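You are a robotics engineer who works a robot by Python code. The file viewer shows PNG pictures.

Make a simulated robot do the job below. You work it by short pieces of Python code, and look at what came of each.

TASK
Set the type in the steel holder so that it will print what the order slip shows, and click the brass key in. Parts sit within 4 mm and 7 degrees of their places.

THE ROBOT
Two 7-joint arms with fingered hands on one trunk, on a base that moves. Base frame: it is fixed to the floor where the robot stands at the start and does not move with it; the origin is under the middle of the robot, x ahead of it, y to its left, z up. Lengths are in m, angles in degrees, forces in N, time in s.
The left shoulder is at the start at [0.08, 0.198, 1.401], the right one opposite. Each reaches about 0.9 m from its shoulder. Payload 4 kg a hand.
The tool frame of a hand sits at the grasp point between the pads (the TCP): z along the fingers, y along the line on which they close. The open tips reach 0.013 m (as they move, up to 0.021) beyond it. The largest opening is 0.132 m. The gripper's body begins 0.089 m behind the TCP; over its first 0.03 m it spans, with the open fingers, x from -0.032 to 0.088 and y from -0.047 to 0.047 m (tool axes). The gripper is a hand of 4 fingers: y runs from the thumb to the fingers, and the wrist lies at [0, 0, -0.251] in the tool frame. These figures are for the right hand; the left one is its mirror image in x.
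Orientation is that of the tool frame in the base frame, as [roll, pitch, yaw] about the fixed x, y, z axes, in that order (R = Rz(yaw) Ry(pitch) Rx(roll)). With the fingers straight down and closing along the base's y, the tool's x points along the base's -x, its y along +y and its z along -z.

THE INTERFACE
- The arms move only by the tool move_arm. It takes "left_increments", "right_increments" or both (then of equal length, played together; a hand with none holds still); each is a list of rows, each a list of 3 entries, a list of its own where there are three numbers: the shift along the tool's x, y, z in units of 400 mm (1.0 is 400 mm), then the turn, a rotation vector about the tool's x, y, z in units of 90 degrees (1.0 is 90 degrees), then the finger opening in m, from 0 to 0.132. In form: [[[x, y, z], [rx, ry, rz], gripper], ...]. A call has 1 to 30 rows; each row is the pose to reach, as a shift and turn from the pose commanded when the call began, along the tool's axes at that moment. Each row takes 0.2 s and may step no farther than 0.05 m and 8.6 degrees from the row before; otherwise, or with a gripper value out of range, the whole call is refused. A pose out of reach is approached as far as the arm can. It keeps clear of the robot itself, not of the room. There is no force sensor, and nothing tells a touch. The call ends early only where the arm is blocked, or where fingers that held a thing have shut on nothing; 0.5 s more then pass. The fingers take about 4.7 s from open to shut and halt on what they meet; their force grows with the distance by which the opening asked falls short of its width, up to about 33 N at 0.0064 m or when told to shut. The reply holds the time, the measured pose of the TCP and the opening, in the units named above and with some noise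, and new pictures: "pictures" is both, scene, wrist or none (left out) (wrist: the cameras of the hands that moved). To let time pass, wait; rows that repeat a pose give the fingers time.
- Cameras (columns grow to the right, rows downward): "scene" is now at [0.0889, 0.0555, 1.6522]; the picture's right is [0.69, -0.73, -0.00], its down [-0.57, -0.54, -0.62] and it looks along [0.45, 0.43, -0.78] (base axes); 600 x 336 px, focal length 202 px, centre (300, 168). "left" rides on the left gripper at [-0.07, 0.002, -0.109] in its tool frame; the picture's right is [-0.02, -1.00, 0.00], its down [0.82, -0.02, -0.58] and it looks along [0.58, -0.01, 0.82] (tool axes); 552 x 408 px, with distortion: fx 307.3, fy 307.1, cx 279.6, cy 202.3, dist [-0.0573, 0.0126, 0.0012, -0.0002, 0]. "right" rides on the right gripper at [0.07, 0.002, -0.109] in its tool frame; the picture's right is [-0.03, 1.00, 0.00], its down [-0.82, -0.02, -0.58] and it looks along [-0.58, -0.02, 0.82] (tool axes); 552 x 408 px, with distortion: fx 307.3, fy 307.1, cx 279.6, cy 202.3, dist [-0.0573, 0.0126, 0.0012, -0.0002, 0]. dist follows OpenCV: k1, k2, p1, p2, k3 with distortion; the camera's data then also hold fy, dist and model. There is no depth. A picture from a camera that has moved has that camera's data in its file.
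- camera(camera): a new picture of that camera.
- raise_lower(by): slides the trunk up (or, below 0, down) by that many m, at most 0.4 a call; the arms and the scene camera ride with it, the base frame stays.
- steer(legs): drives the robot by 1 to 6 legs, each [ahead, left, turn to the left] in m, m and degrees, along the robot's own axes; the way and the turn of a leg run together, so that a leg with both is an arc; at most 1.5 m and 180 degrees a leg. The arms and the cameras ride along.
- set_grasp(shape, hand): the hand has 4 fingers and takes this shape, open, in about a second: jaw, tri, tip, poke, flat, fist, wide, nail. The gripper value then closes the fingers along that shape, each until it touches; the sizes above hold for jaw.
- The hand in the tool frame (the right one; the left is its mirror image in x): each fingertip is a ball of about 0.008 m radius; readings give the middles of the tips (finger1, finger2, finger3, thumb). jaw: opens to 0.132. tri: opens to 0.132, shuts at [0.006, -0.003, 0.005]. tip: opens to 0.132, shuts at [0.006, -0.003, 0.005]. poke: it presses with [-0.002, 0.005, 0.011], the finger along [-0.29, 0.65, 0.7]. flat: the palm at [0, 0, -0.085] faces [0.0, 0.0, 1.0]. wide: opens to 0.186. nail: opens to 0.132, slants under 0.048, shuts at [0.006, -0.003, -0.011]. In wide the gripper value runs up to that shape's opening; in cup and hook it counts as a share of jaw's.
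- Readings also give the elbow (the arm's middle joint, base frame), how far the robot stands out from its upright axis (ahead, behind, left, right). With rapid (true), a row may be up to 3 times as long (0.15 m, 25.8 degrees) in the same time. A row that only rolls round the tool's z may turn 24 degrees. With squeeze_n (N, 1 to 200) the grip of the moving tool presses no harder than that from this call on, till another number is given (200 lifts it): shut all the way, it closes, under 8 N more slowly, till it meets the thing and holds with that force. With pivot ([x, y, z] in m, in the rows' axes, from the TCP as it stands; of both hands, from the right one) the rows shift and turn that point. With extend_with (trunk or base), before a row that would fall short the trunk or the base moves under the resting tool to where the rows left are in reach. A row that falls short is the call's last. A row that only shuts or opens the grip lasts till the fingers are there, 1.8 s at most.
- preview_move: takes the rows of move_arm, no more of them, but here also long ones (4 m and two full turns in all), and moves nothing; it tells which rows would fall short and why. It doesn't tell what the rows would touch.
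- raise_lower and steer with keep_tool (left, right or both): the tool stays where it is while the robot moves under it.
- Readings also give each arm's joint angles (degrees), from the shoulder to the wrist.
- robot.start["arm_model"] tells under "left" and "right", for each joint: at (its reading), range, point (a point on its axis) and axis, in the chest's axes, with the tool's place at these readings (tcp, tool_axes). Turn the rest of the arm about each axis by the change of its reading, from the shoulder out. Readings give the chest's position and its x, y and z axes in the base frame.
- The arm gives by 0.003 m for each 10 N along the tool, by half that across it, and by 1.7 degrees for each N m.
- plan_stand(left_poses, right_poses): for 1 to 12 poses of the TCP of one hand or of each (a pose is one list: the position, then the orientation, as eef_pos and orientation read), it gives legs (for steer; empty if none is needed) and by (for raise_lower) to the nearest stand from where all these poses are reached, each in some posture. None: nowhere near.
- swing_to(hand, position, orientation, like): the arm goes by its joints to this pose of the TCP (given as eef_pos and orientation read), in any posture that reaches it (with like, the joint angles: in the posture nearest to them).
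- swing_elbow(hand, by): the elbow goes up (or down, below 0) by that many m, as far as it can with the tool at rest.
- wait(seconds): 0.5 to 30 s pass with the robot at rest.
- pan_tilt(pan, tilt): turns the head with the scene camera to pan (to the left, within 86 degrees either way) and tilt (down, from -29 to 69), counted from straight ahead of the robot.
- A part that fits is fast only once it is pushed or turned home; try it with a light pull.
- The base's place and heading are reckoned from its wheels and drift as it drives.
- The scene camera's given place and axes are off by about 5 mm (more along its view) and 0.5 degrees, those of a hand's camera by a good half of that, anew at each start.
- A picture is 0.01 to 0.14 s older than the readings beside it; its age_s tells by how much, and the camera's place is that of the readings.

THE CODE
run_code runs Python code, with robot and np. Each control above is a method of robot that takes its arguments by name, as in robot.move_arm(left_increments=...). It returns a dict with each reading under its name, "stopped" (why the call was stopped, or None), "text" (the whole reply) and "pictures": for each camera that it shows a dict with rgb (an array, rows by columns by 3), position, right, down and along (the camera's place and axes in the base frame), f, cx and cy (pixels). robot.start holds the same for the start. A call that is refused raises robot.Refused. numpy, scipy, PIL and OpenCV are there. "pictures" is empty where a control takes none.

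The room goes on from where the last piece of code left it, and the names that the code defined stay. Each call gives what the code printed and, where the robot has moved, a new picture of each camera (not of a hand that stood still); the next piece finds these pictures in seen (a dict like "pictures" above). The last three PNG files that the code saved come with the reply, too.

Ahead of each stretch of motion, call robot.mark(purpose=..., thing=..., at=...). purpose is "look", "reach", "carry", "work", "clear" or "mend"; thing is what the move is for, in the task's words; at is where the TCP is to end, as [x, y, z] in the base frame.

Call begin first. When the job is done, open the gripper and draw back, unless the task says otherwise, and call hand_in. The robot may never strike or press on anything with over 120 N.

Request:
begin()

```text
The code runs in /workdir/runs/start0.
t: 0.0
left_eef_pos: [0.3541, 0.388, 1.0093]
left_orientation: [-180.0, 0.1, -179.9]
left_finger_gap: 0.1315
left_shape: jaw
left_fingertips: [[-0.0181, 0.0734, 0.005], [0.0179, 0.0742, 0.0044], [0.0179, -0.0746, 0.0054], [-0.0173, -0.0742, 0.0046]]
left_joint angles: [34.8, -41.1, 87.0, 65.5, 57.7, -145.0, 112.9]
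left_elbow: [0.109, 0.2171, 1.1836]
right_eef_pos: [0.3131, 0.053, 1.0304]
right_orientation: [-180.0, -0.1, -180.0]
right_finger_gap: 0.1319
right_shape: jaw
right_fingertips: [[0.0181, 0.0745, 0.0055], [-0.0177, 0.0739, 0.0052], [-0.0184, -0.0737, 0.0054], [0.0178, -0.0736, 0.0048]]
right_joint angles: [-47.1, -32.8, 79.4, 71.4, 105.8, 163.9, 63.0]
right_elbow: [0.1172, -0.1565, 1.1703]
trunk travel left (down, up): [-0.81, 0.03]
robot x, y, heading: [0.0011, -0.002, 0.1]
stands out: [0.449, 0.275, 0.472, 0.349]
chest position: [0.0009, 0.0009, 1.4002]
chest axes: [[1.0, 0.0, -0.001], [0.0, 1.0, -0.0008], [0.001, 0.0008, 1.0]]
head pan, tilt: [43.5, 51.3]
at 0 s; pictures: scene, right, left
```

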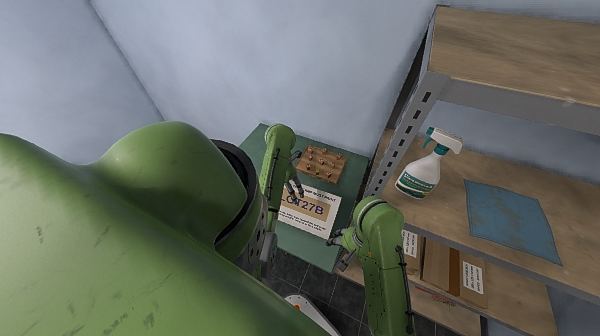

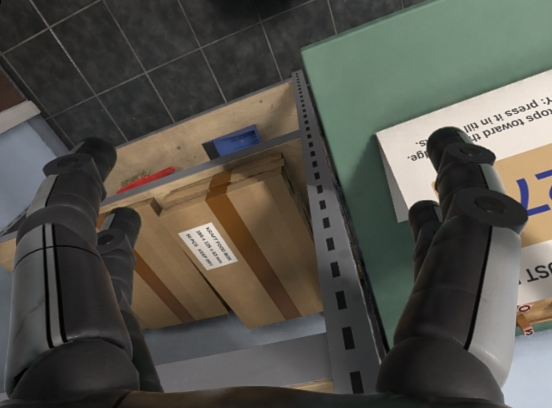

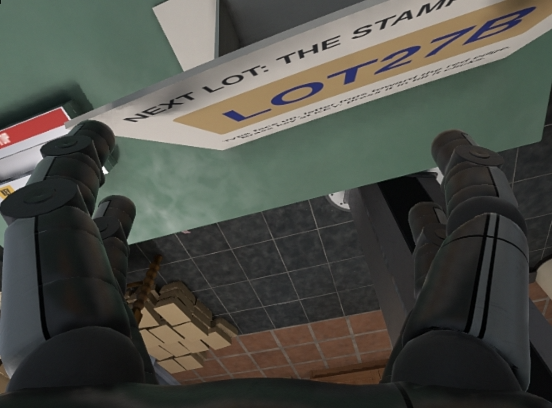

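```python
import numpy as np, cv2, json
from PIL import Image
s=robot.start
print(s.keys())
for k,v in s.items():
    if k not in('pictures','text'): print(k,v)
for k,p in s['pictures'].items():
    print(k,{a:b for a,b in p.items() if a!='rgb'})
def save(rgb,name,box=None,sc=1):
    im=Image.fromarray(np.asarray(rgb).astype(np.uint8))
    if box: im=im.crop(box)
    if sc!=1: im=im.resize((int(im.width*sc),int(im.height*sc)),Image.BICUBIC)
    im.save(name)
save(s['pictures']['scene']['rgb'],'a.png',(220,100,420,290),5)
save(s['pictures']['left']['rgb'],'b.png',None,2)
save(s['pictures']['right']['rgb'][::-1,::-1],'c.png',None,2)
```

```text
dict_keys(['stopped', 'text', 't', 'left_eef_pos', 'left_orientation', 'left_finger_gap', 'left_shape', 'left_fingertips', 'left_joint angles', 'left_elbow', 'right_eef_pos', 'right_orientation', 'right_finger_gap', 'right_shape', 'right_fingertips', 'right_joint angles', 'right_elbow', 'trunk travel left (down, up)', 'robot x, y, heading', 'stands out', 'chest position', 'chest axes', 'head pan, tilt', 'pictures', 'arm_model'])
stopped None
t 0.0
left_eef_pos [0.3541, 0.388, 1.0093]
left_orientation [-180.0, 0.1, -179.9]
left_finger_gap 0.1315
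left_shape jaw
left_fingertips [[-0.0181, 0.0734, 0.005], [0.0179, 0.0742, 0.0044], [0.0179, -0.0746, 0.0054], [-0.0173, -0.0742, 0.0046]]
left_joint angles [34.8, -41.1, 87.0, 65.5, 57.7, -145.0, 112.9]
left_elbow [0.109, 0.2171, 1.1836]
right_eef_pos [0.3131, 0.053, 1.0304]
right_orientation [-180.0, -0.1, -180.0]
right_finger_gap 0.1319
right_shape jaw
right_fingertips [[0.0181, 0.0745, 0.0055], [-0.0177, 0.0739, 0.0052], [-0.0184, -0.0737, 0.0054], [0.0178, -0.0736, 0.0048]]
right_joint angles [-47.1, -32.8, 79.4, 71.4, 105.8, 163.9, 63.0]
right_elbow [0.1172, -0.1565, 1.1703]
trunk travel left (down, up) [-0.81, 0.03]
robot x, y, heading [0.0011, -0.002, 0.1]
stands out [0.449, 0.275, 0.472, 0.349]
chest position [0.0009, 0.0009, 1.4002]
chest axes [[1.0, 0.0, -0.001], [0.0, 1.0, -0.0008], [0.001, 0.0008, 1.0]]
head pan, tilt [43.5, 51.3]
arm_model {'left': {'at': [34.76, -41.06, 86.99, 65.47, 57.69, -144.97, 112.95], 'range': [[-107.0, 107.0], [-66.0, 124.0], [-26.0, 95.0], [2.0, 147.0], [-164.0, 164.0], [-164.0, 164.0], [-172.0, 172.0]], 'point': [[0.0785, 0.1963, 0.1004], [0.0786, 0.1964, 0.0004], [-0.0119, 0.1336, -0.1264], [0.1079, 0.2167, -0.2171], [0.1934, 0.2761, -0.2149], [0.352, 0.3861, -0.139], [0.3521, 0.3863, -0.209]], 'axis': [[-0.001, -0.0008, 1.0], [0.5701, -0.8216, -0.0001], [0.5701, -0.8216, -0.0001], [0.5701, -0.8216, -0.0001], [-0.7646, -0.5305, -0.3661], [-0.3387, -0.7983, 0.498], [-0.0014, -0.0021, 1.0]], 'slides': [False, False, False, False, False, False, False], 'tcp': [0.3524, 0.3867, -0.3903], 'tool_axes': [[-1.0, 0.0005, -0.0014], [0.0005, 1.0, 0.0021], [0.0014, 0.0021, -1.0]]}, 'right': {'at': [-47.14, -32.81, 79.43, 71.43, 105.82, 163.87, 62.96], 'range': [[-107.0, 107.0], [-66.0, 124.0], [-26.0, 95.0], [2.0, 147.0], [-164.0, 164.0], [-164.0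, 164.0], [-172.0, 172.0]], 'point': [[0.0785, -0.1988, 0.1001], [0.0786, -0.1987, 0.0001], [0.0168, -0.2653, -0.1412], [0.1168, -0.1576, -0.2302], [0.1869, -0.082, -0.2159], [0.3113, 0.0521, -0.1181], [0.3114, 0.0522, -0.1881]], 'axis': [[0.001, 0.0008, -1.0], [0.733, -0.6803, 0.0002], [0.733, -0.6803, 0.0002], [0.733, -0.6803, 0.0002], [0.5999, 0.6465, 0.4714], [0.3942, 0.7717, -0.499], [0.0011, 0.0009, -1.0]], 'slides': [False, False, False, False, False, False, False], 'tcp': [0.3116, 0.0523, -0.3695], 'tool_axes': [[-1.0, 0.0, -0.0011], [0.0, 1.0, 0.0009], [0.0011, 0.0009, -1.0]]}}
scene {'position': array([0.0889, 0.0555, 1.6522]), 'right': array([ 6.879e-01, -7.258e-01, -1.000e-04]), 'down': array([-0.5668, -0.5371, -0.6248]), 'along': array([ 0.4534,  0.4298, -0.7808]), 'f': 201.5, 'cx': 300.0, 'cy': 168.0, 'age_s': 0.021}
right {'position': array([0.2439, 0.0548, 1.1405]), 'right': array([ 0.0251,  0.9997, -0.001 ]), 'down': array([ 0.8158, -0.0199,  0.578 ]), 'along': array([ 0.5778, -0.0152, -0.8161]), 'f': 307.3, 'cx': 279.6, 'cy': 202.3, 'fy': 307.1, 'dist': array([-0.0573,  0.0126,  0.0012, -0.0002,  0.    ]), 'model': 'radial', 'age_s': 0.038}
left {'position': array([0.4258, 0.3894, 1.1191]), 'right': array([ 0.023 , -0.9997,  0.0018]), 'down': array([-0.816 , -0.0178,  0.5778]), 'along': array([-0.5776, -0.0148, -0.8162]), 'f': 307.3, 'cx': 279.6, 'cy': 202.3, 'fy': 307.1, 'dist': array([-0.0573,  0.0126,  0.0012, -0.0002,  0.    ]), 'model': 'radial', 'age_s': 0.05}
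at 0 s; pictures: a.png, b.png, c.png
```

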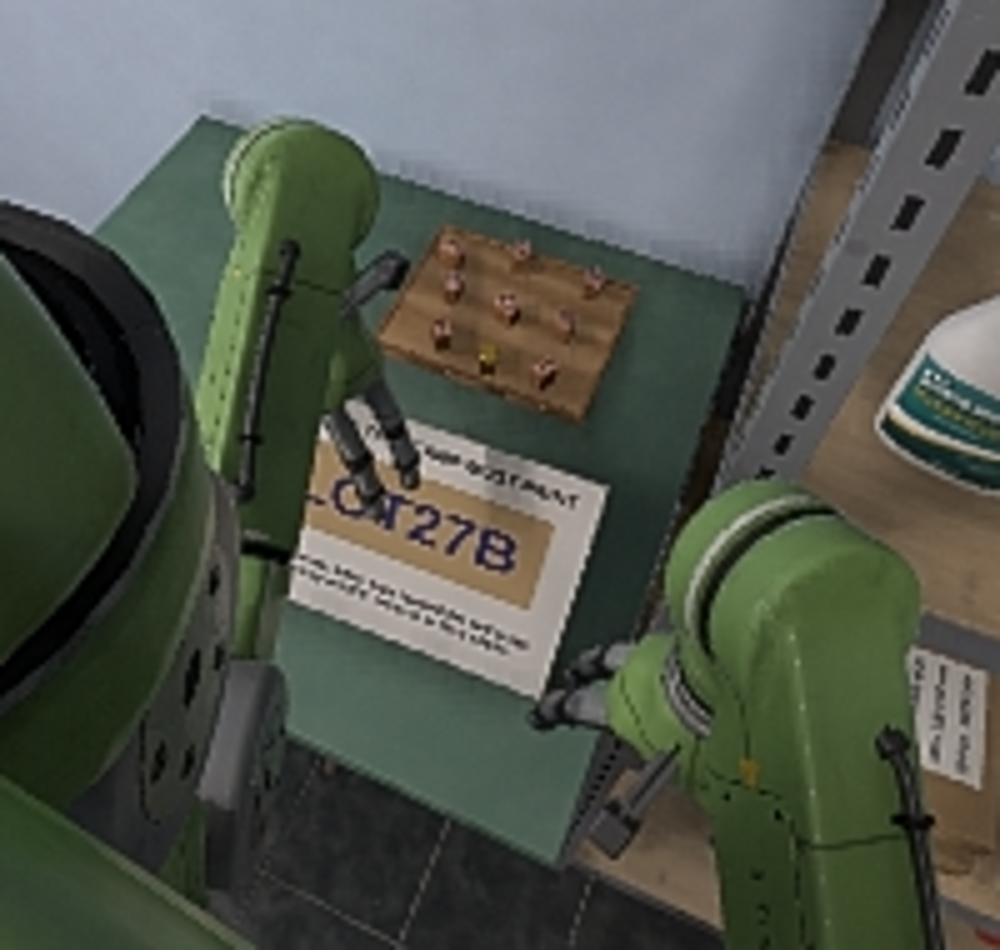

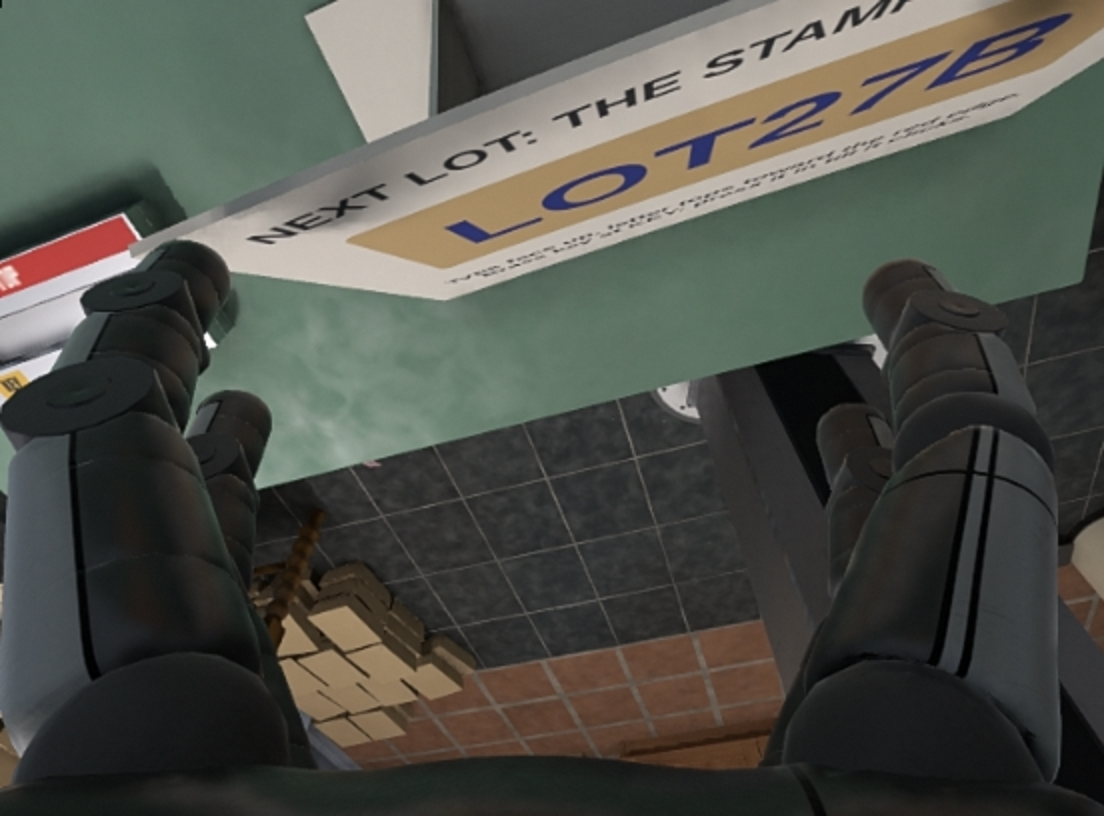

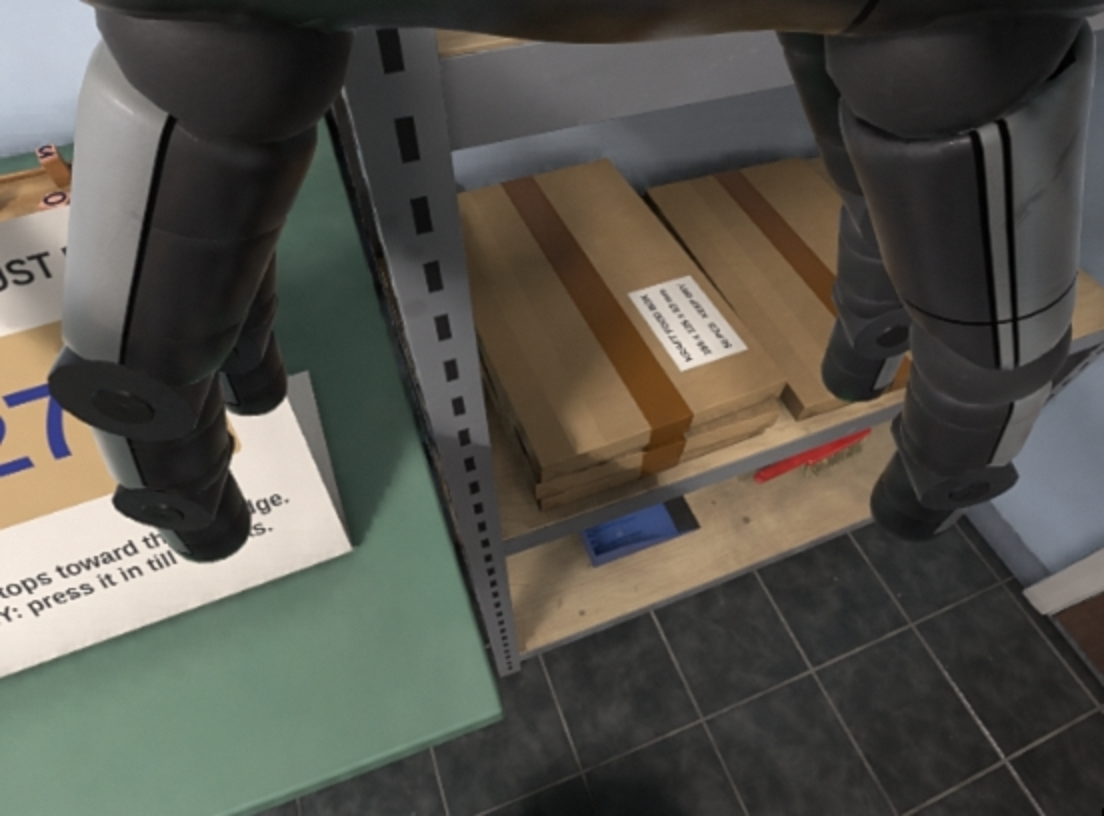

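```python
from scipy.spatial.transform import Rotation as Rot
def K_of(p):
    return np.array([[p['f'],0,p['cx']],[0,p.get('fy',p['f']),p['cy']],[0,0,1.]])
def ray(p,u,v):
    d=p.get('dist',None)
    if d is not None:
        x,y=cv2.undistortPoints(np.array([[[u,v]]],float),K_of(p),np.array(d,float))[0,0]
    else:
        x,y=(u-p['cx'])/p['f'],(v-p['cy'])/p['f']
    r=np.array(p['right'])*x+np.array(p['down'])*y+np.array(p['along'])
    return np.array(p['position']),r/np.linalg.norm(r)
def onz(p,u,v,z):
    o,d=ray(p,u,v); return o+d*(z-o[2])/d[2]
def tri(obs):
    A=np.zeros((3,3));b=np.zeros(3);L=[]
    for p,u,v in obs:
        o,d=ray(p,u,v);M=np.eye(3)-np.outer(d,d);A+=M;b+=M@o;L.append((o,M))
    X=np.linalg.solve(A,b)
    return X,[float(np.linalg.norm(M@(X-o))) for o,M in L]
def proj(p,X):
    X=np.atleast_2d(np.array(X,float))-np.array(p['position'])
    C=np.stack([X@np.array(p['right']),X@np.array(p['down']),X@np.array(p['along'])],1)
    d=p.get('dist',None); d=np.zeros(5) if d is None else np.array(d,float)
    return cv2.projectPoints(C,np.zeros(3),np.zeros(3),K_of(p),d)[0][:,0]
np.set_printoptions(precision=4,suppress=True)
S0,R0,L0=[s['pictures'][k] for k in('scene','right','left')]
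print('table corner',tri([(S0,331.4,273),(R0,302,49),(L0,542,141)]))
print('slip corner BR',tri([(S0,220+540/5,100+698/5),(R0,376,133),(L0,504,59)]))
for z in (0.80,0.85):
  print(z)
  for n,(u,v) in dict(tfr=(748,290),tfl=(205,115),tnr=(557,865),b1=(447,226),b2=(637,288),b3=(582,420),b4=(377,340)).items():
    print(n,onz(S0,220+u/5,100+v/5,z))
  for n,(u,v) in dict(red=(62,107),key=(5,191),slipBL=(222,150),edge=(130,245),edge2=(430,169)).items():
    print(n,onz(L0,u,v,z))
```

```text
table corner (array([0.2939, 0.0802, 0.7981]), [0.0037748123117498206, 0.004224258659927009, 0.0008665793951509574])
slip corner BR (array([0.3824, 0.1682, 0.8047]), [0.003942051072823866, 0.005973190169248409, 0.0034852827950202204])
0.8
tfr [0.9062 0.2893 0.8   ]
tfl [0.6827 0.9728 0.8   ]
tnr [0.2932 0.0839 0.8   ]
b1 [0.7485 0.6036 0.8   ]
b2 [0.8226 0.382  0.8   ]
b3 [0.6355 0.3183 0.8   ]
b4 [0.5666 0.5427 0.8   ]
red [0.3201 0.6191 0.8   ]
key [0.2106 0.7372 0.8   ]
slipBL [0.2716 0.4509 0.8   ]
edge [0.1206 0.5959 0.8   ]
edge2 [0.253  0.2045 0.8   ]
0.85
tfr [0.8583 0.2756 0.85  ]
tfl [0.6479 0.919  0.85  ]
tnr [0.2812 0.0822 0.85  ]
b1 [0.7098 0.5714 0.85  ]
b2 [0.7795 0.3628 0.85  ]
b3 [0.6035 0.3028 0.85  ]
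b4 [0.5386 0.5141 0.85  ]
red [0.3367 0.5831 0.85  ]
key [0.2443 0.6827 0.85  ]
slipBL [0.2958 0.4412 0.85  ]
edge [0.1684 0.5635 0.85  ]
edge2 [0.28   0.2335 0.85  ]
at 0 s; pictures: none, as the robot has not moved
```

```python
for z in (0.15,0.25,0.35): print(z,onz(S0,285,297,z),onz(S0,298,294,z),onz(S0,312,301,z),onz(S0,338,335,z))
th=np.radians(18.5);U=np.array([np.cos(th),np.sin(th),0]);V=np.array([-np.sin(th),np.cos(th),0]);O=np.array([0.294,0.082,0])
pcs=[(449,247),(522,248),(594,277),(453,281),(507,303),(566,318),(441,328),(487,352),(545,369)]
P=[onz(S0,220+u/5,100+v/5,0.835) for u,v in pcs]
for p in P: print(p,(p-O)@U,(p-O)@V)
H=np.array([0.27,0.66,0.85])
for hand in('left','right'):
  for yaw in (18.5,108.5,198.5,-71.5):
    poses=[[*map(float,p[:2]),0.83,180,0,yaw] for p in (P[0],P[2],P[6],P[8])]+[[*map(float,H),180,0,yaw]]
    r=robot.plan_stand(**{hand+'_poses':poses})
    print(hand,yaw,r if r is None else r['text'])
save(S0['rgb'],'a.png',None,2)
```

```text
0.15 [0.1389 0.2336 0.15  ] [0.2071 0.1852 0.15  ] [0.2403 0.0959 0.15  ] [ 0.22   -0.1206  0.15  ]
0.25 [0.1356 0.2217 0.25  ] [0.1992 0.1766 0.25  ] [0.2302 0.0932 0.25  ] [ 0.2113 -0.1089  0.25  ]
0.35 [0.1323 0.2099 0.35  ] [0.1913 0.1679 0.35  ] [0.2201 0.0905 0.35  ] [ 0.2026 -0.0971  0.35  ]
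[0.6982 0.5573 0.835 ] 0.5341568239384866 0.32252372207968505
[0.7533 0.4969 0.835 ] 0.5672530835533909 0.24774219244177384
[0.7734 0.412  0.835 ] 0.559351978432856 0.16087607295324033
[0.6629 0.5201 0.835 ] 0.48888043130952247 0.2983554961988
[0.679  0.4571 0.835 ] 0.48414507509561383 0.23354906493151134
[0.7058 0.3984 0.835 ] 0.4909091938746884 0.16942336169447655
[0.6047 0.4852 0.835 ] 0.42259973274365564 0.2837844270741946
[0.6135 0.4295 0.835 ] 0.4132796694298569 0.22812982989421857
[0.6373 0.3725 0.835 ] 0.41777880929330774 0.16656532309056066
left 18.5 legs: [[0.15, 0.15, 0.0], [0.0, 0.0, -15.0]]
by: -0.2
left 108.5 legs: [[0.15, 0.15, 0.0], [0.0, 0.0, -15.0]]
by: -0.2
left 198.5 legs: [[0.15, 0.15, 0.0], [0.0, 0.0, -15.0]]
by: -0.2
left -71.5 legs: [[0.15, 0.15, 0.0], [0.0, 0.0, -15.0]]
by: -0.2
right 18.5 legs: [[0.15, 0.225, 0.0], [0.0, 0.0, 60.0]]
by: -0.2
right 108.5 legs: [[0.15, 0.225, 0.0], [0.0, 0.0, 60.0]]
by: -0.2
right 198.5 legs: [[0.15, 0.225, 0.0], [0.0, 0.0, 60.0]]
by: -0.2
right -71.5 legs: [[0.15, 0.225, 0.0], [0.0, 0.0, 60.0]]
by: -0.2
at 0 s; pictures: scene, a.png
```

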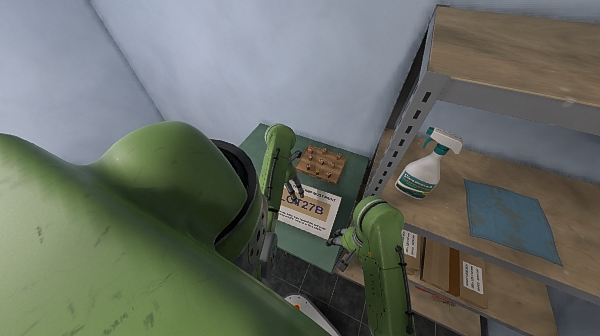

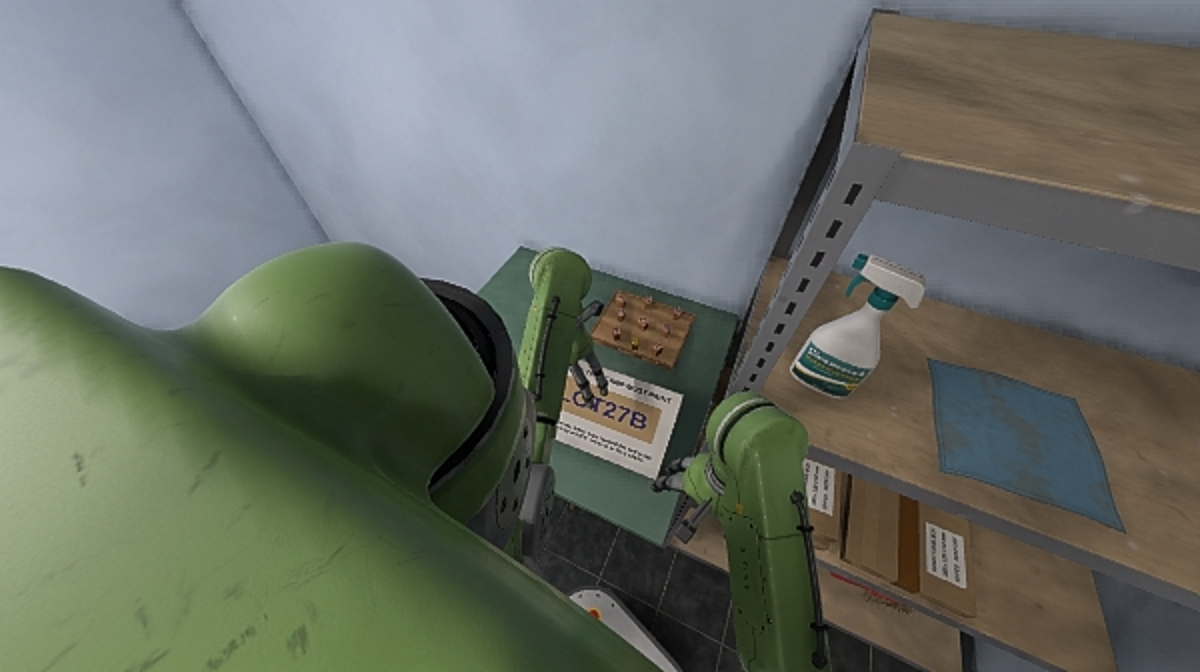

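```python
def T2(p): p=np.array(p); return np.array([(p-O)@U,(p-O)@V,p[2]])
def B2(u,v,z): return O+U*u+V*v+np.array([0,0,z])
def onplane(p,u,v,n,c):
    o,d=ray(p,u,v); return o+d*(c-o@n)/(d@n)
print('slip TR',T2(onplane(S0,220+608/5,100+487/5,V,O@V+0.053)))
print('slip TL',T2(onplane(L0,65,123,V,O@V+0.357)))
print('yellow TR',[ (T2(x[0]),x[1]) for x in [tri([(S0,220+515/5,100+540/5),(L0,533,8)])]])
for z in (0.9,0.93,0.96,0.99): print(z,T2(onz(S0,220+608/5,100+487/5,z)),T2(onz(L0,65,123,z)),T2(onz(L0,365,0,z)))
print('wall corner',T2(onplane(S0,165,120,U,O@U+0.65)))
print('post foot',T2(onz(R0,297,73,0)),T2(onz(S0,220+570/5,100+860/5,0)))
print('column',onz(L0,350,190,0.3),onz(L0,378,183,0.3),onz(L0,415,177,0.3),onz(L0,328,197,0.25))
AM=s['arm_model']
def fk(hand,q):
    m=AM[hand];R=np.eye(3);t=np.zeros(3);pts=[]
    for i in range(7):
        p=np.array(m['point'][i]);a=np.array(m['axis'][i]);a=a/np.linalg.norm(a)
        pts.append(R@p+t)
        Ri=Rot.from_rotvec(a*np.radians(q[i]-m['at'][i])).as_matrix()
        t=t+R@(p-Ri@p);R=R@Ri
    return R@np.array(m['tcp'])+t,R@np.array(m['tool_axes']).T,pts
from scipy.optimize import least_squares
def ik(hand,p,R,q0):
    rg=np.array(AM[hand]['range'])
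    def f(q):
        pp,RR,_=fk(hand,q)
        return np.r_[(pp-p)*1000,Rot.from_matrix(RR@R.T).as_rotvec()*300,(q-q0)*0.003]
    r=least_squares(f,np.clip(q0,rg[:,0]+1.1,rg[:,1]-1.1),bounds=(rg[:,0]+1,rg[:,1]-1))
    return r.x,np.linalg.norm(r.fun[:6])
def Rdown(yaw): return Rot.from_euler('xyz',[180,0,yaw],degrees=True).as_matrix()
q0=np.array(AM['right']['at'])
for cz in (1.3,1.25,1.2,1.15):
  for rr in (0.3,0.4,0.55,0.58,0.6,0.62,0.64):
    out=[]
    for z in (0.83,0.9,1.0):
        q,e=ik('right',np.array([0.0785+rr*np.cos(.3),-0.198+rr*np.sin(.3),z-cz]),Rdown(180),q0)
        out.append(round(e,1))
        if z==0.83: qq=q
    print(cz,rr,out,qq.round(0),(fk('right',qq)[2][3][2]+cz).round(3))
```

```text
slip TR [0.0492 0.053  1.2527]
slip TL [0.2047 0.357  0.9875]
yellow TR [(array([0.1768, 0.1165, 0.9261]), [0.0007870800032401193, 0.0007870800032401959])]
0.9 [0.2717 0.0645 0.9   ] [0.1928 0.4283 0.9   ] [0.203 0.201 0.9  ]
0.93 [0.2528 0.0635 0.93  ] [0.1969 0.4038 0.93  ] [0.2057 0.2076 0.93  ]
0.96 [0.2338 0.0626 0.96  ] [0.2009 0.3794 0.96  ] [0.2084 0.2143 0.96  ]
0.99 [0.2149 0.0616 0.99  ] [0.205  0.3549 0.99  ] [0.211 0.221 0.99 ]
wall corner [0.65   1.8309 0.4604]
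post foot [ 0.1969 -0.0373  0.    ] [ 0.2047 -0.0489  0.    ]
column [-0.1008  0.1513  0.3   ] [-0.0725  0.0666  0.3   ] [-0.0475 -0.0459  0.3   ] [-0.1633  0.2082  0.25  ]
1.3 0.3 [np.float64(0.0), np.float64(0.0), np.float64(32.2)] [-17. -38.  61.  83. 129. 136.  56.] 1.028
1.3 0.4 [np.float64(0.0), np.float64(0.0), np.float64(7.7)] [-17. -15.  56.  64. 131. 133.  58.] 1.036
1.3 0.55 [np.float64(0.0), np.float64(0.0), np.float64(0.0)] [-17.  29.  28.  37. 141. 116.  69.] 1.094
1.3 0.58 [np.float64(0.0), np.float64(0.0), np.float64(0.0)] [-17.  42.  17.  30. 145. 109.  72.] 1.12
1.3 0.6 [np.float64(0.0), np.float64(0.0), np.float64(0.0)] [-17.  55.   5.  24. 149. 101.  76.] 1.149
1.3 0.62 [np.float64(8.3), np.float64(0.0), np.float64(0.0)] [-17.  70. -12.  19. 153.  91.  80.] 1.186
1.3 0.64 [np.float64(23.1), np.float64(7.9), np.float64(0.0)] [-17.  71. -12.  19. 154.  89.  81.] 1.188
1.25 0.3 [np.float64(0.0), np.float64(0.0), np.float64(67.4)] [-17. -41.  71.  83. 119. 148.  47.] 0.996
1.25 0.4 [np.float64(0.0), np.float64(0.0), np.float64(43.2)] [-17. -16.  64.  63. 122. 145.  49.] 1.003
1.25 0.55 [np.float64(0.0), np.float64(0.0), np.float64(0.0)] [-17.  28.  34.  39. 135. 127.  62.] 1.055
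1.25 0.58 [np.float64(0.0), np.float64(0.0), np.float64(0.0)] [-17.  39.  25.  33. 139. 120.  66.] 1.078
1.25 0.6 [np.float64(0.0), np.float64(0.0), np.float64(0.0)] [-17.  49.  16.  29. 142. 114.  69.] 1.1
1.25 0.62 [np.float64(0.0), np.float64(0.0), np.float64(0.0)] [-17.  64.   0.  22. 147. 105.  74.] 1.135
1.25 0.64 [np.float64(11.6), np.float64(0.5), np.float64(0.0)] [-17.  75. -12.  19. 151.  96.  78.] 1.163
1.2 0.3 [np.float64(0.0), np.float64(32.2), np.float64(101.9)] [-17. -47.  87.  77. 112. 157.  39.] 0.979
1.2 0.4 [np.float64(0.0), np.float64(7.7), np.float64(75.9)] [-17. -18.  76.  57. 114. 155.  41.] 0.983
1.2 0.55 [np.float64(0.0), np.float64(0.0), np.float64(0.0)] [-17.  28.  40.  40. 128. 138.  55.] 1.023
1.2 0.58 [np.float64(0.0), np.float64(0.0), np.float64(0.0)] [-17.  39.  30.  35. 132. 131.  60.] 1.043
1.2 0.6 [np.float64(0.0), np.float64(0.0), np.float64(0.0)] [-17.  47.  22.  31. 136. 125.  63.] 1.061
1.2 0.62 [np.float64(0.0), np.float64(0.0), np.float64(0.0)] [-17.  58.  11.  26. 140. 118.  68.] 1.087
1.2 0.64 [np.float64(3.1), np.float64(0.0), np.float64(0.0)] [-17.  79. -12.  19. 147. 104.  75.] 1.138
1.15 0.3 [np.float64(17.8), np.float64(67.4), np.float64(136.0)] [-17. -52.  94.  78. 107. 163.  34.] 0.946
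1.15 0.4 [np.float64(0.0), np.float64(43.2), np.float64(94.2)] [-17. -20.  92.  46. 108. 161.  35.] 0.973
1.15 0.55 [np.float64(0.0), np.float64(0.0), np.float64(0.0)] [-17.  30.  46.  37. 120. 148.  47.] 0.996
1.15 0.58 [np.float64(0.0), np.float64(0.0), np.float64(0.0)] [-17.  40.  35.  34. 125. 141.  52.] 1.014
1.15 0.6 [np.float64(0.0), np.float64(0.0), np.float64(0.0)] [-17.  48.  27.  31. 129. 135.  57.] 1.03
1.15 0.62 [np.float64(0.0), np.float64(0.0), np.float64(0.0)] [-17.  58.  17.  28. 134. 128.  62.] 1.052
1.15 0.64 [np.float64(0.0), np.float64(0.0), np.float64(0.8)] [-17.  74.  -1.  22. 141. 117.  68.] 1.091
at 0 s; pictures: none, as the robot has not moved
```

```python
print(onz(L0,150,275,0),onz(L0,180,300,0),T2(onz(S0,285.6,253.6,0)))
def leg(cur,tgt):
    h=np.radians(cur[2]);d=np.array(tgt[:2])-np.array(cur[:2])
    d=np.array([[np.cos(h),np.sin(h)],[-np.sin(h),np.cos(h)]])@d
    t=np.radians(tgt[2]-cur[2])
    if abs(t)>1e-4:
        d=np.linalg.solve(np.array([[np.sin(t),np.cos(t)-1],[1-np.cos(t),np.sin(t)]])/t,d)
    return [float(d[0]),float(d[1]),float(np.degrees(t))]
p=B2(-0.33,0.29,0)
lg=leg([0,0,0],[p[0],p[1],38.5]);print(lg)
robot.mark(purpose='reach',thing='type on the wooden board',at=[0.108,0.49,1.03])
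r=robot.steer(legs=[lg]);print(r['stopped'])
r=robot.pan_tilt(pan=-10,tilt=60);print(r['text'])
S1=r['pictures']['scene'];save(S1['rgb'],'a.png',None,2)
```

```text
[-0.865   1.0618  0.    ] [-1.0766  0.9336  0.    ] [0.1689 0.3377 0.    ]
[-0.021990322267473158, 0.28001940701288464, 38.5]
None
t: 5.0
left_eef_pos: [-0.0727, 0.7707, 1.0097]
left_orientation: [-180.0, 0.0, -141.5]
left_finger_gap: 0.1315
left_shape: jaw
left_fingertips: [[-0.0181, 0.0734, 0.005], [0.0179, 0.0742, 0.0044], [0.0179, -0.0746, 0.0054], [-0.0173, -0.0742, 0.0046]]
left_joint angles: [34.8, -37.4, 81.3, 70.6, 63.9, -152.5, 119.1]
left_elbow: [-0.1571, 0.4897, 1.1663]
right_eef_pos: [0.1037, 0.4839, 1.0301]
right_orientation: [-179.9, -0.1, -141.5]
right_finger_gap: 0.1319
right_shape: jaw
right_fingertips: [[0.0181, 0.0745, 0.0055], [-0.0177, 0.0739, 0.0052], [-0.0184, -0.0737, 0.0054], [0.0178, -0.0736, 0.0048]]
right_joint angles: [-47.1, -33.8, 81.7, 69.9, 106.3, 163.4, 63.4]
right_elbow: [0.081, 0.1987, 1.1691]
trunk travel left (down, up): [-0.806, 0.034]
robot x, y, heading: [-0.1065, 0.2462, 38.4]
stands out: [0.449, 0.275, 0.472, 0.351]
chest position: [-0.1092, 0.2493, 1.3964]
chest axes: [[0.7828, 0.6222, -0.0011], [-0.6222, 0.7828, -0.0008], [0.0003, 0.0013, 1.0]]
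head pan, tilt: [-10.0, 60.0]
at 5 s; pictures: scene, right, left, a.png
```

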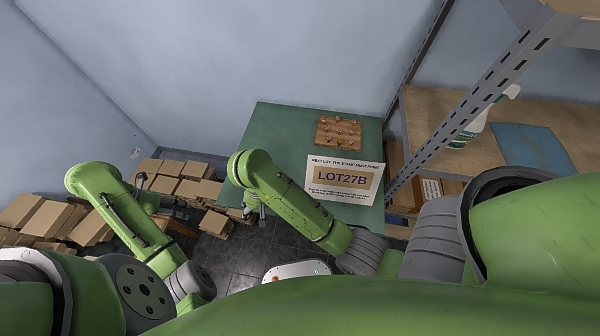

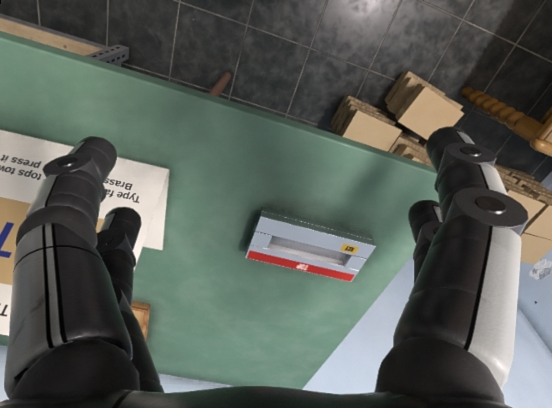

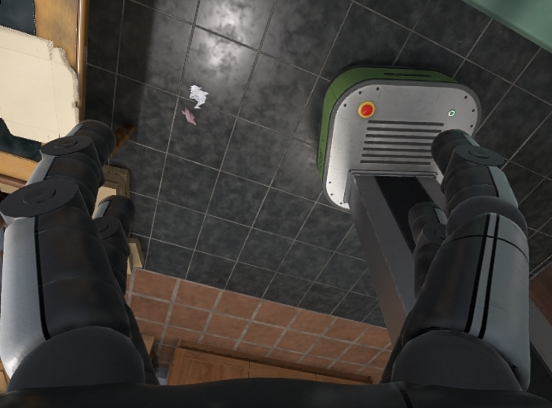

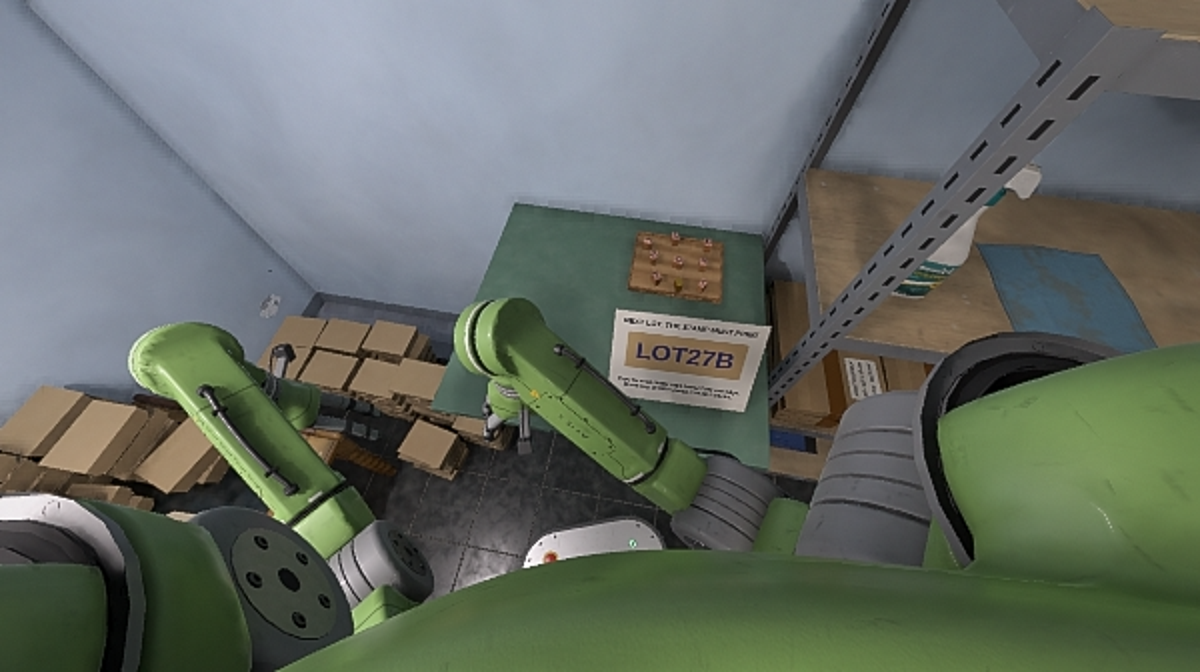

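```python
R1,L1,S1=seen['right'],seen['left'],seen['scene']
save(R1['rgb'][::-1,::-1],'a.png',(552-390,408-295,552-235,408-195),7)
save(R1['rgb'],'b.png',(170,40,290,130),7)
save(S1['rgb'],'c.png',(295,105,395,215),9)
for z in (0,0.03,0.06):print('foot',T2(onz(R1,229,72,z)),T2(onz(R1,214,94,z)),T2(onz(S0,285.6,253.6,z)))
print(T2(tri([(R1,228,74),(S0,285.6,254.5)])[0]))
def rob(p,r):
    x,y,h=r['robot x, y, heading'];h=np.radians(h);d=np.array(p)-[x,y,0]
    return np.array([d[0]*np.cos(h)+d[1]*np.sin(h),-d[0]*np.sin(h)+d[1]*np.cos(h),d[2]])
X,e=tri([(L1,366,109),(S1,275.5,279.5)]);print('estop',rob(X,r),e)
for uv in [(400,81),(325,170),(480,120),(340,92),(470,92)]: print('base top',rob(onz(L1,*uv,X[2]),r))
for uv in [(400,67),(317,160),(333,80),(450,73)]: print('base low',rob(onz(L1,*uv,0.05),r))
print('boxes',T2(onz(S1,226,241,0)),T2(onz(S1,250,226,0)))
for n,o in dict(TR=[(S1,385.5,163),(S0,341.6,197.4)],TL=[(S1,307.5,155),(L0,65,123)],BL=[(S1,304.3,196),(L0,222,150),(R1,168.5,168)],tnl=[(S1,216,203.5),(R1,455,180)]).items():
    X,e=tri(o);print(n,T2(X),e)
for z in (0.81,0.82,0.83):
  print(z,[T2(onz(R1,*uv,z)) for uv in [(260,215),(374.5,247),(350,282),(245,258)]])
print(T2(tri([(R1,245,258),(L0,62,107)])[0]),T2(tri([(R1,349,249),(L0,5,191)])[0]))
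```

```text
foot [0.1643 0.3238 0.    ] [0.2568 0.2896 0.    ] [0.1689 0.3377 0.    ]
foot [0.1568 0.3263 0.03  ] [0.2469 0.293  0.03  ] [0.1622 0.3323 0.03  ]
foot [0.1494 0.3288 0.06  ] [0.237  0.2964 0.06  ] [0.1554 0.3269 0.06  ]
[0.1552 0.326  0.0513]
estop [0.1447 0.1331 0.2512] [0.0032532110428021427, 0.0032532110428021453]
base top [0.2239 0.0554 0.2512]
base top [-0.0615  0.2312  0.2512]
base top [ 0.124  -0.2139  0.2512]
base top [0.1876 0.2166 0.2512]
base top [ 0.2036 -0.1524  0.2512]
base low [ 0.2225 -0.0119  0.05  ]
base low [-0.1303  0.23    0.05  ]
base low [0.1721 0.2048 0.05  ]
base low [ 0.2118 -0.1865  0.05  ]
boxes [-0.0461  0.9216  0.    ] [0.0971 0.7723 0.    ]
TR [0.2091 0.0612 0.9968] [0.0012762162305365882, 0.0012762162305365392]
TL [0.2027 0.3557 0.9854] [0.002999235956609233, 0.002999235956609086]
BL [0.0989 0.3486 0.8104] [0.002817587387863169, 0.004817407593893963, 0.004068787097362888]
tnl [0.0205 0.7485 0.7411] [6.228620693344182e-05, 6.228620693347648e-05]
0.81 [array([0.1288, 0.4735, 0.81  ]), array([0.1319, 0.6495, 0.81  ]), array([0.2131, 0.6496, 0.81  ]), array([0.2142, 0.4752, 0.81  ])]
0.82 [array([0.1212, 0.4719, 0.82  ]), array([0.1243, 0.6425, 0.82  ]), array([0.203 , 0.6426, 0.82  ]), array([0.2041, 0.4735, 0.82  ])]
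0.83 [array([0.1137, 0.4702, 0.83  ]), array([0.1167, 0.6355, 0.83  ]), array([0.193 , 0.6356, 0.83  ]), array([0.194 , 0.4718, 0.83  ])]
[0.1967 0.4741 0.83  ] [0.1363 0.6085 0.8275]
at 5 s; pictures: a.png, b.png, c.png
```

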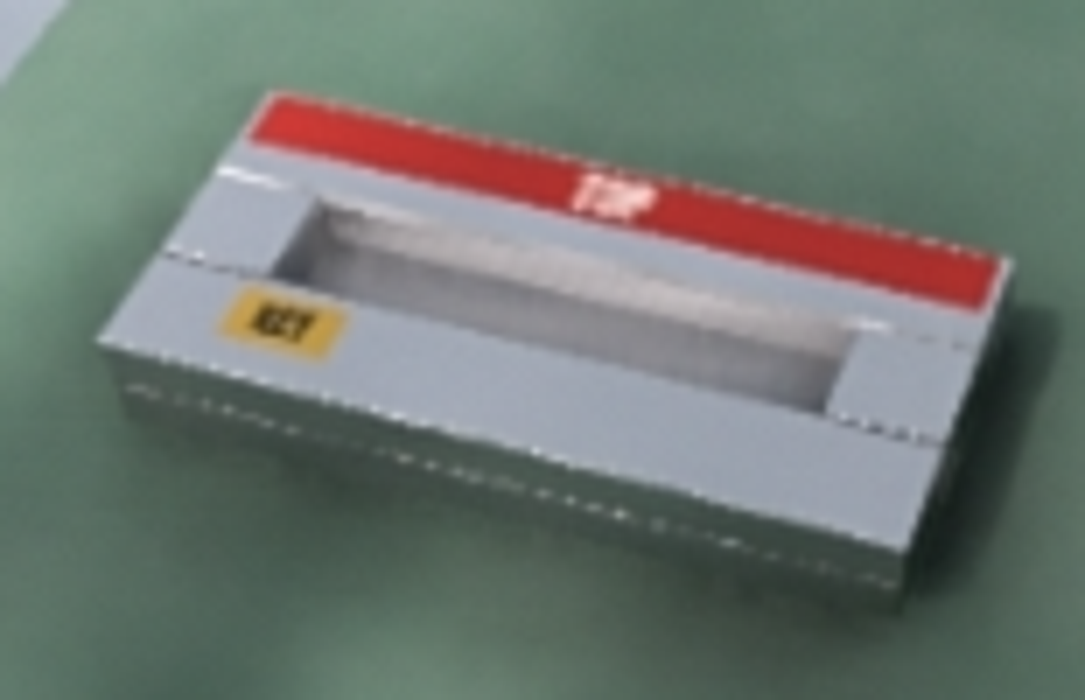

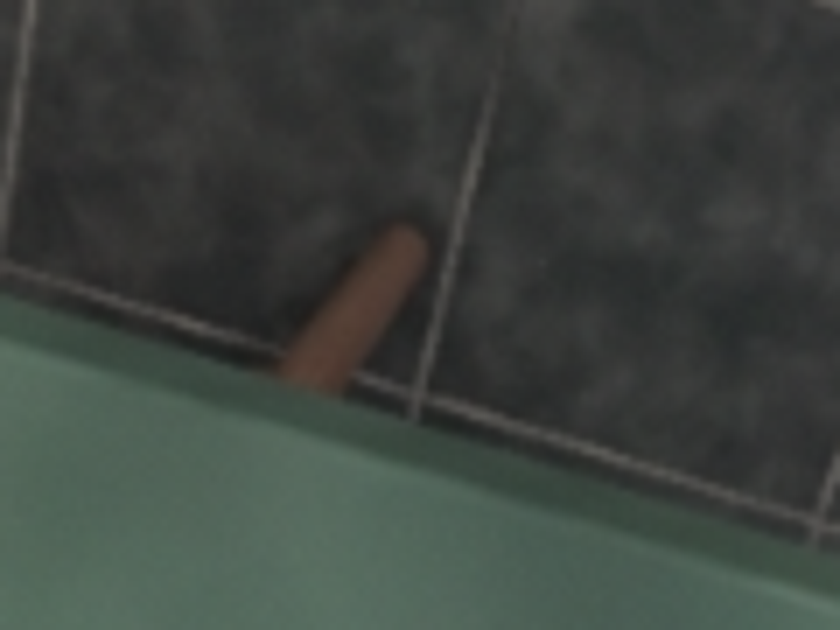

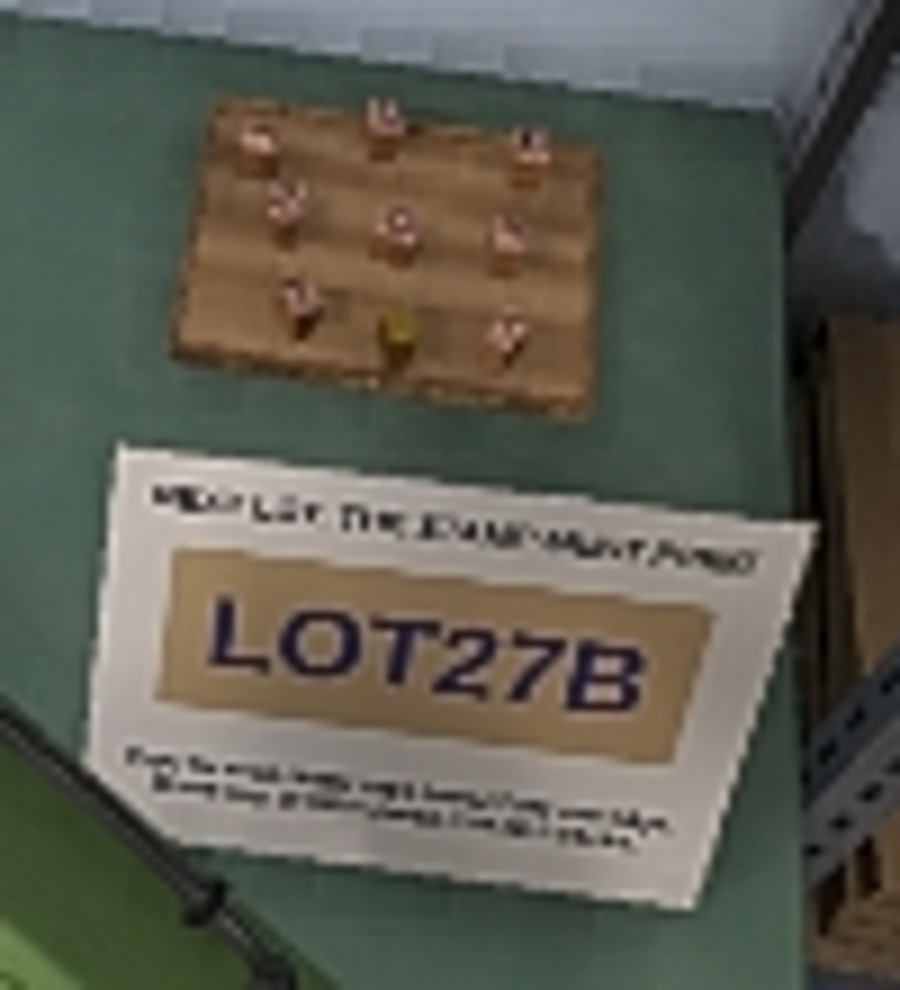

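```python
p=B2(-0.128,0.27,0)
lg=leg(r['robot x, y, heading'],[p[0],p[1],48.5]);print(lg)
robot.mark(purpose='reach',thing='type on the wooden board',at=[float(x) for x in B2(0.115,0.472,1.03)])
r=robot.steer(legs=[lg]);print(r['stopped']);print(r['text'])
print(T2(r['right_eef_pos']),T2(r['left_eef_pos']),T2(r['chest position']))
```

```text
[0.17589550452865588, -0.09596517943009847, 10.100000000000001]
None
t: 7.2
left_eef_pos: [0.0228, 0.8181, 1.0075]
left_orientation: [-179.9, -0.3, -131.3]
left_finger_gap: 0.1315
left_shape: jaw
left_fingertips: [[-0.0181, 0.0734, 0.005], [0.0179, 0.0742, 0.0044], [0.0179, -0.0746, 0.0054], [-0.0173, -0.0742, 0.0046]]
left_joint angles: [34.8, -37.4, 81.3, 70.6, 63.9, -152.5, 119.1]
left_elbow: [-0.0096, 0.5257, 1.1664]
right_eef_pos: [0.2481, 0.566, 1.029]
right_orientation: [-179.9, -0.2, -131.3]
right_finger_gap: 0.1319
right_shape: jaw
right_fingertips: [[0.0181, 0.0745, 0.0055], [-0.0177, 0.0739, 0.0052], [-0.0184, -0.0737, 0.0054], [0.0178, -0.0736, 0.0048]]
right_joint angles: [-47.1, -33.8, 81.7, 69.9, 106.3, 163.4, 63.4]
right_elbow: [0.2746, 0.2796, 1.1704]
trunk travel left (down, up): [-0.806, 0.034]
robot x, y, heading: [0.0795, 0.2969, 48.4]
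stands out: [0.451, 0.275, 0.471, 0.352]
chest position: [0.0821, 0.2978, 1.3966]
chest axes: [[0.6596, 0.7516, -0.0025], [-0.7516, 0.6596, -0.0002], [0.0015, 0.002, 1.0]]
head pan, tilt: [-10.0, 60.0]
[0.11   0.4736 1.029 ] [-0.0236  0.7841  1.0075] [-0.1325  0.2719  1.3966]
at 7 s; pictures: scene, right, left
```

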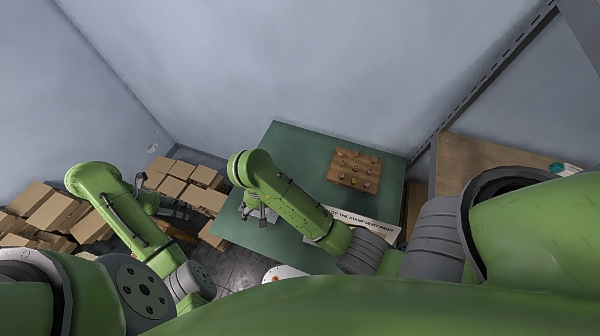

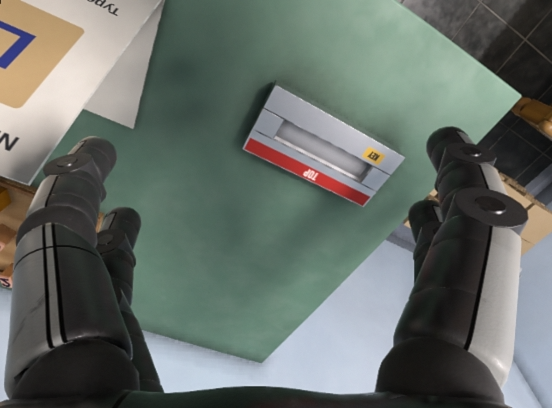

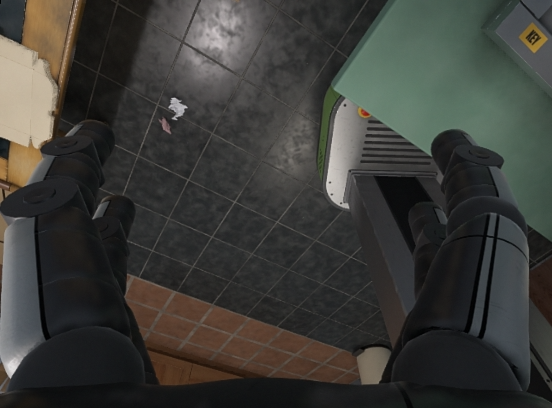

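```python
def shot(cam,n=6):
    ps=[robot.camera(camera=cam) for i in range(n)]
    ps=[x['pictures'][cam] for x in ps]
    p=dict(ps[0]);p['rgb']=np.mean([np.asarray(x['rgb'],float) for x in ps],0)
    for k in('position','right','down','along'):
        p[k+'_sd']=np.std([x[k] for x in ps],0);p[k]=np.mean([x[k] for x in ps],0)
    return p
x=robot.camera(camera='right');print(x.keys(),x['text'])
R2=shot('right');L2=shot('left');S2=shot('scene');r2=r
print({k:v for k,v in R2.items() if k!='rgb'})
def ortho(p,z,u0,u1,v0,v1,res=0.0002,name=None,grid=0.01,gain=1.0):
    # top view: up = +u, right = -v
    us=np.arange(u1,u0,-res);vs=np.arange(v1,v0,-res)
    uu,vv=np.meshgrid(us,vs,indexing='ij')
    X=O+uu[...,None]*U+vv[...,None]*V;X[...,2]=z
    px=projf(p,X.reshape(-1,3)).reshape(*uu.shape,2).astype(np.float32)
    im=cv2.remap(np.asarray(p['rgb'],np.float32),px[...,0],px[...,1],cv2.INTER_CUBIC)
    im=np.clip(im*gain,0,255).astype(np.uint8)
    if name:
        o=im.copy()
        if grid:
            for u in np.arange(np.ceil(u0/grid),u1/grid)*grid:
                y=int(round((u1-u)/res));cv2.line(o,(0,y),(12,y),(255,255,0),1);cv2.putText(o,'%d'%round(u*1000),(14,y+4),0,0.4,(255,255,0),1)
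            for v in np.arange(np.ceil(v0/grid),v1/grid)*grid:
                x=int(round((v1-v)/res));cv2.line(o,(x,0),(x,12),(255,255,0),1);cv2.putText(o,'%d'%round(v*1000),(x-12,24),0,0.4,(255,255,0),1)
                for u in np.arange(np.ceil(u0/grid),u1/grid)*grid: cv2.circle(o,(x,int(round((u1-u)/res))),1,(0,255,255),-1)
        Image.fromarray(o).save(name)
    return im
def projf(p,X):
    X=np.atleast_2d(np.array(X,float))-np.array(p['position'])
    z=X@p['along'];x=X@p['right']/z;y=X@p['down']/z
    d=p.get('dist',None)
    if d is not None:
        r2=x*x+y*y;k=1+d[0]*r2+d[1]*r2*r2
        x,y=x*k+2*d[2]*x*y+d[3]*(r2+2*x*x),y*k+d[2]*(r2+2*y*y)+2*d[3]*x*y
    return np.stack([p['f']*x+p['cx'],p.get('fy',p['f'])*y+p['cy']],1)
ortho(R2,0.83,0.10,0.22,0.45,0.66,name='a.png')
save(R2['rgb'][::-1,::-1],'b.png',(552-415,408-215,552-235,408-75),6)
ortho(S2,0.845,0.36,0.62,0.08,0.40,res=0.0003,name='c.png',grid=0.02)
print(T2(tri([(R2,374,156),(L2,533.5,38.5)])[0]))
```

```text
dict_keys(['stopped', 'text', 'taken', 'pictures']) taken
{'position': array([0.2001, 0.516 , 1.1399]), 'right': array([-0.734 ,  0.6792, -0.0003]), 'down': array([0.5556, 0.6007, 0.5749]), 'along': array([ 0.3906,  0.4218, -0.8183]), 'f': 307.3, 'cx': 279.6, 'cy': 202.3, 'fy': 307.1, 'dist': array([-0.0573,  0.0126,  0.0012, -0.0002,  0.    ]), 'model': 'radial', 'age_s': 0.023, 'position_sd': array([0., 0., 0.]), 'right_sd': array([0., 0., 0.]), 'down_sd': array([0., 0., 0.]), 'along_sd': array([0., 0., 0.])}
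[0.131  0.6111 0.8235]
at 7 s; pictures: a.png, b.png, c.png
```

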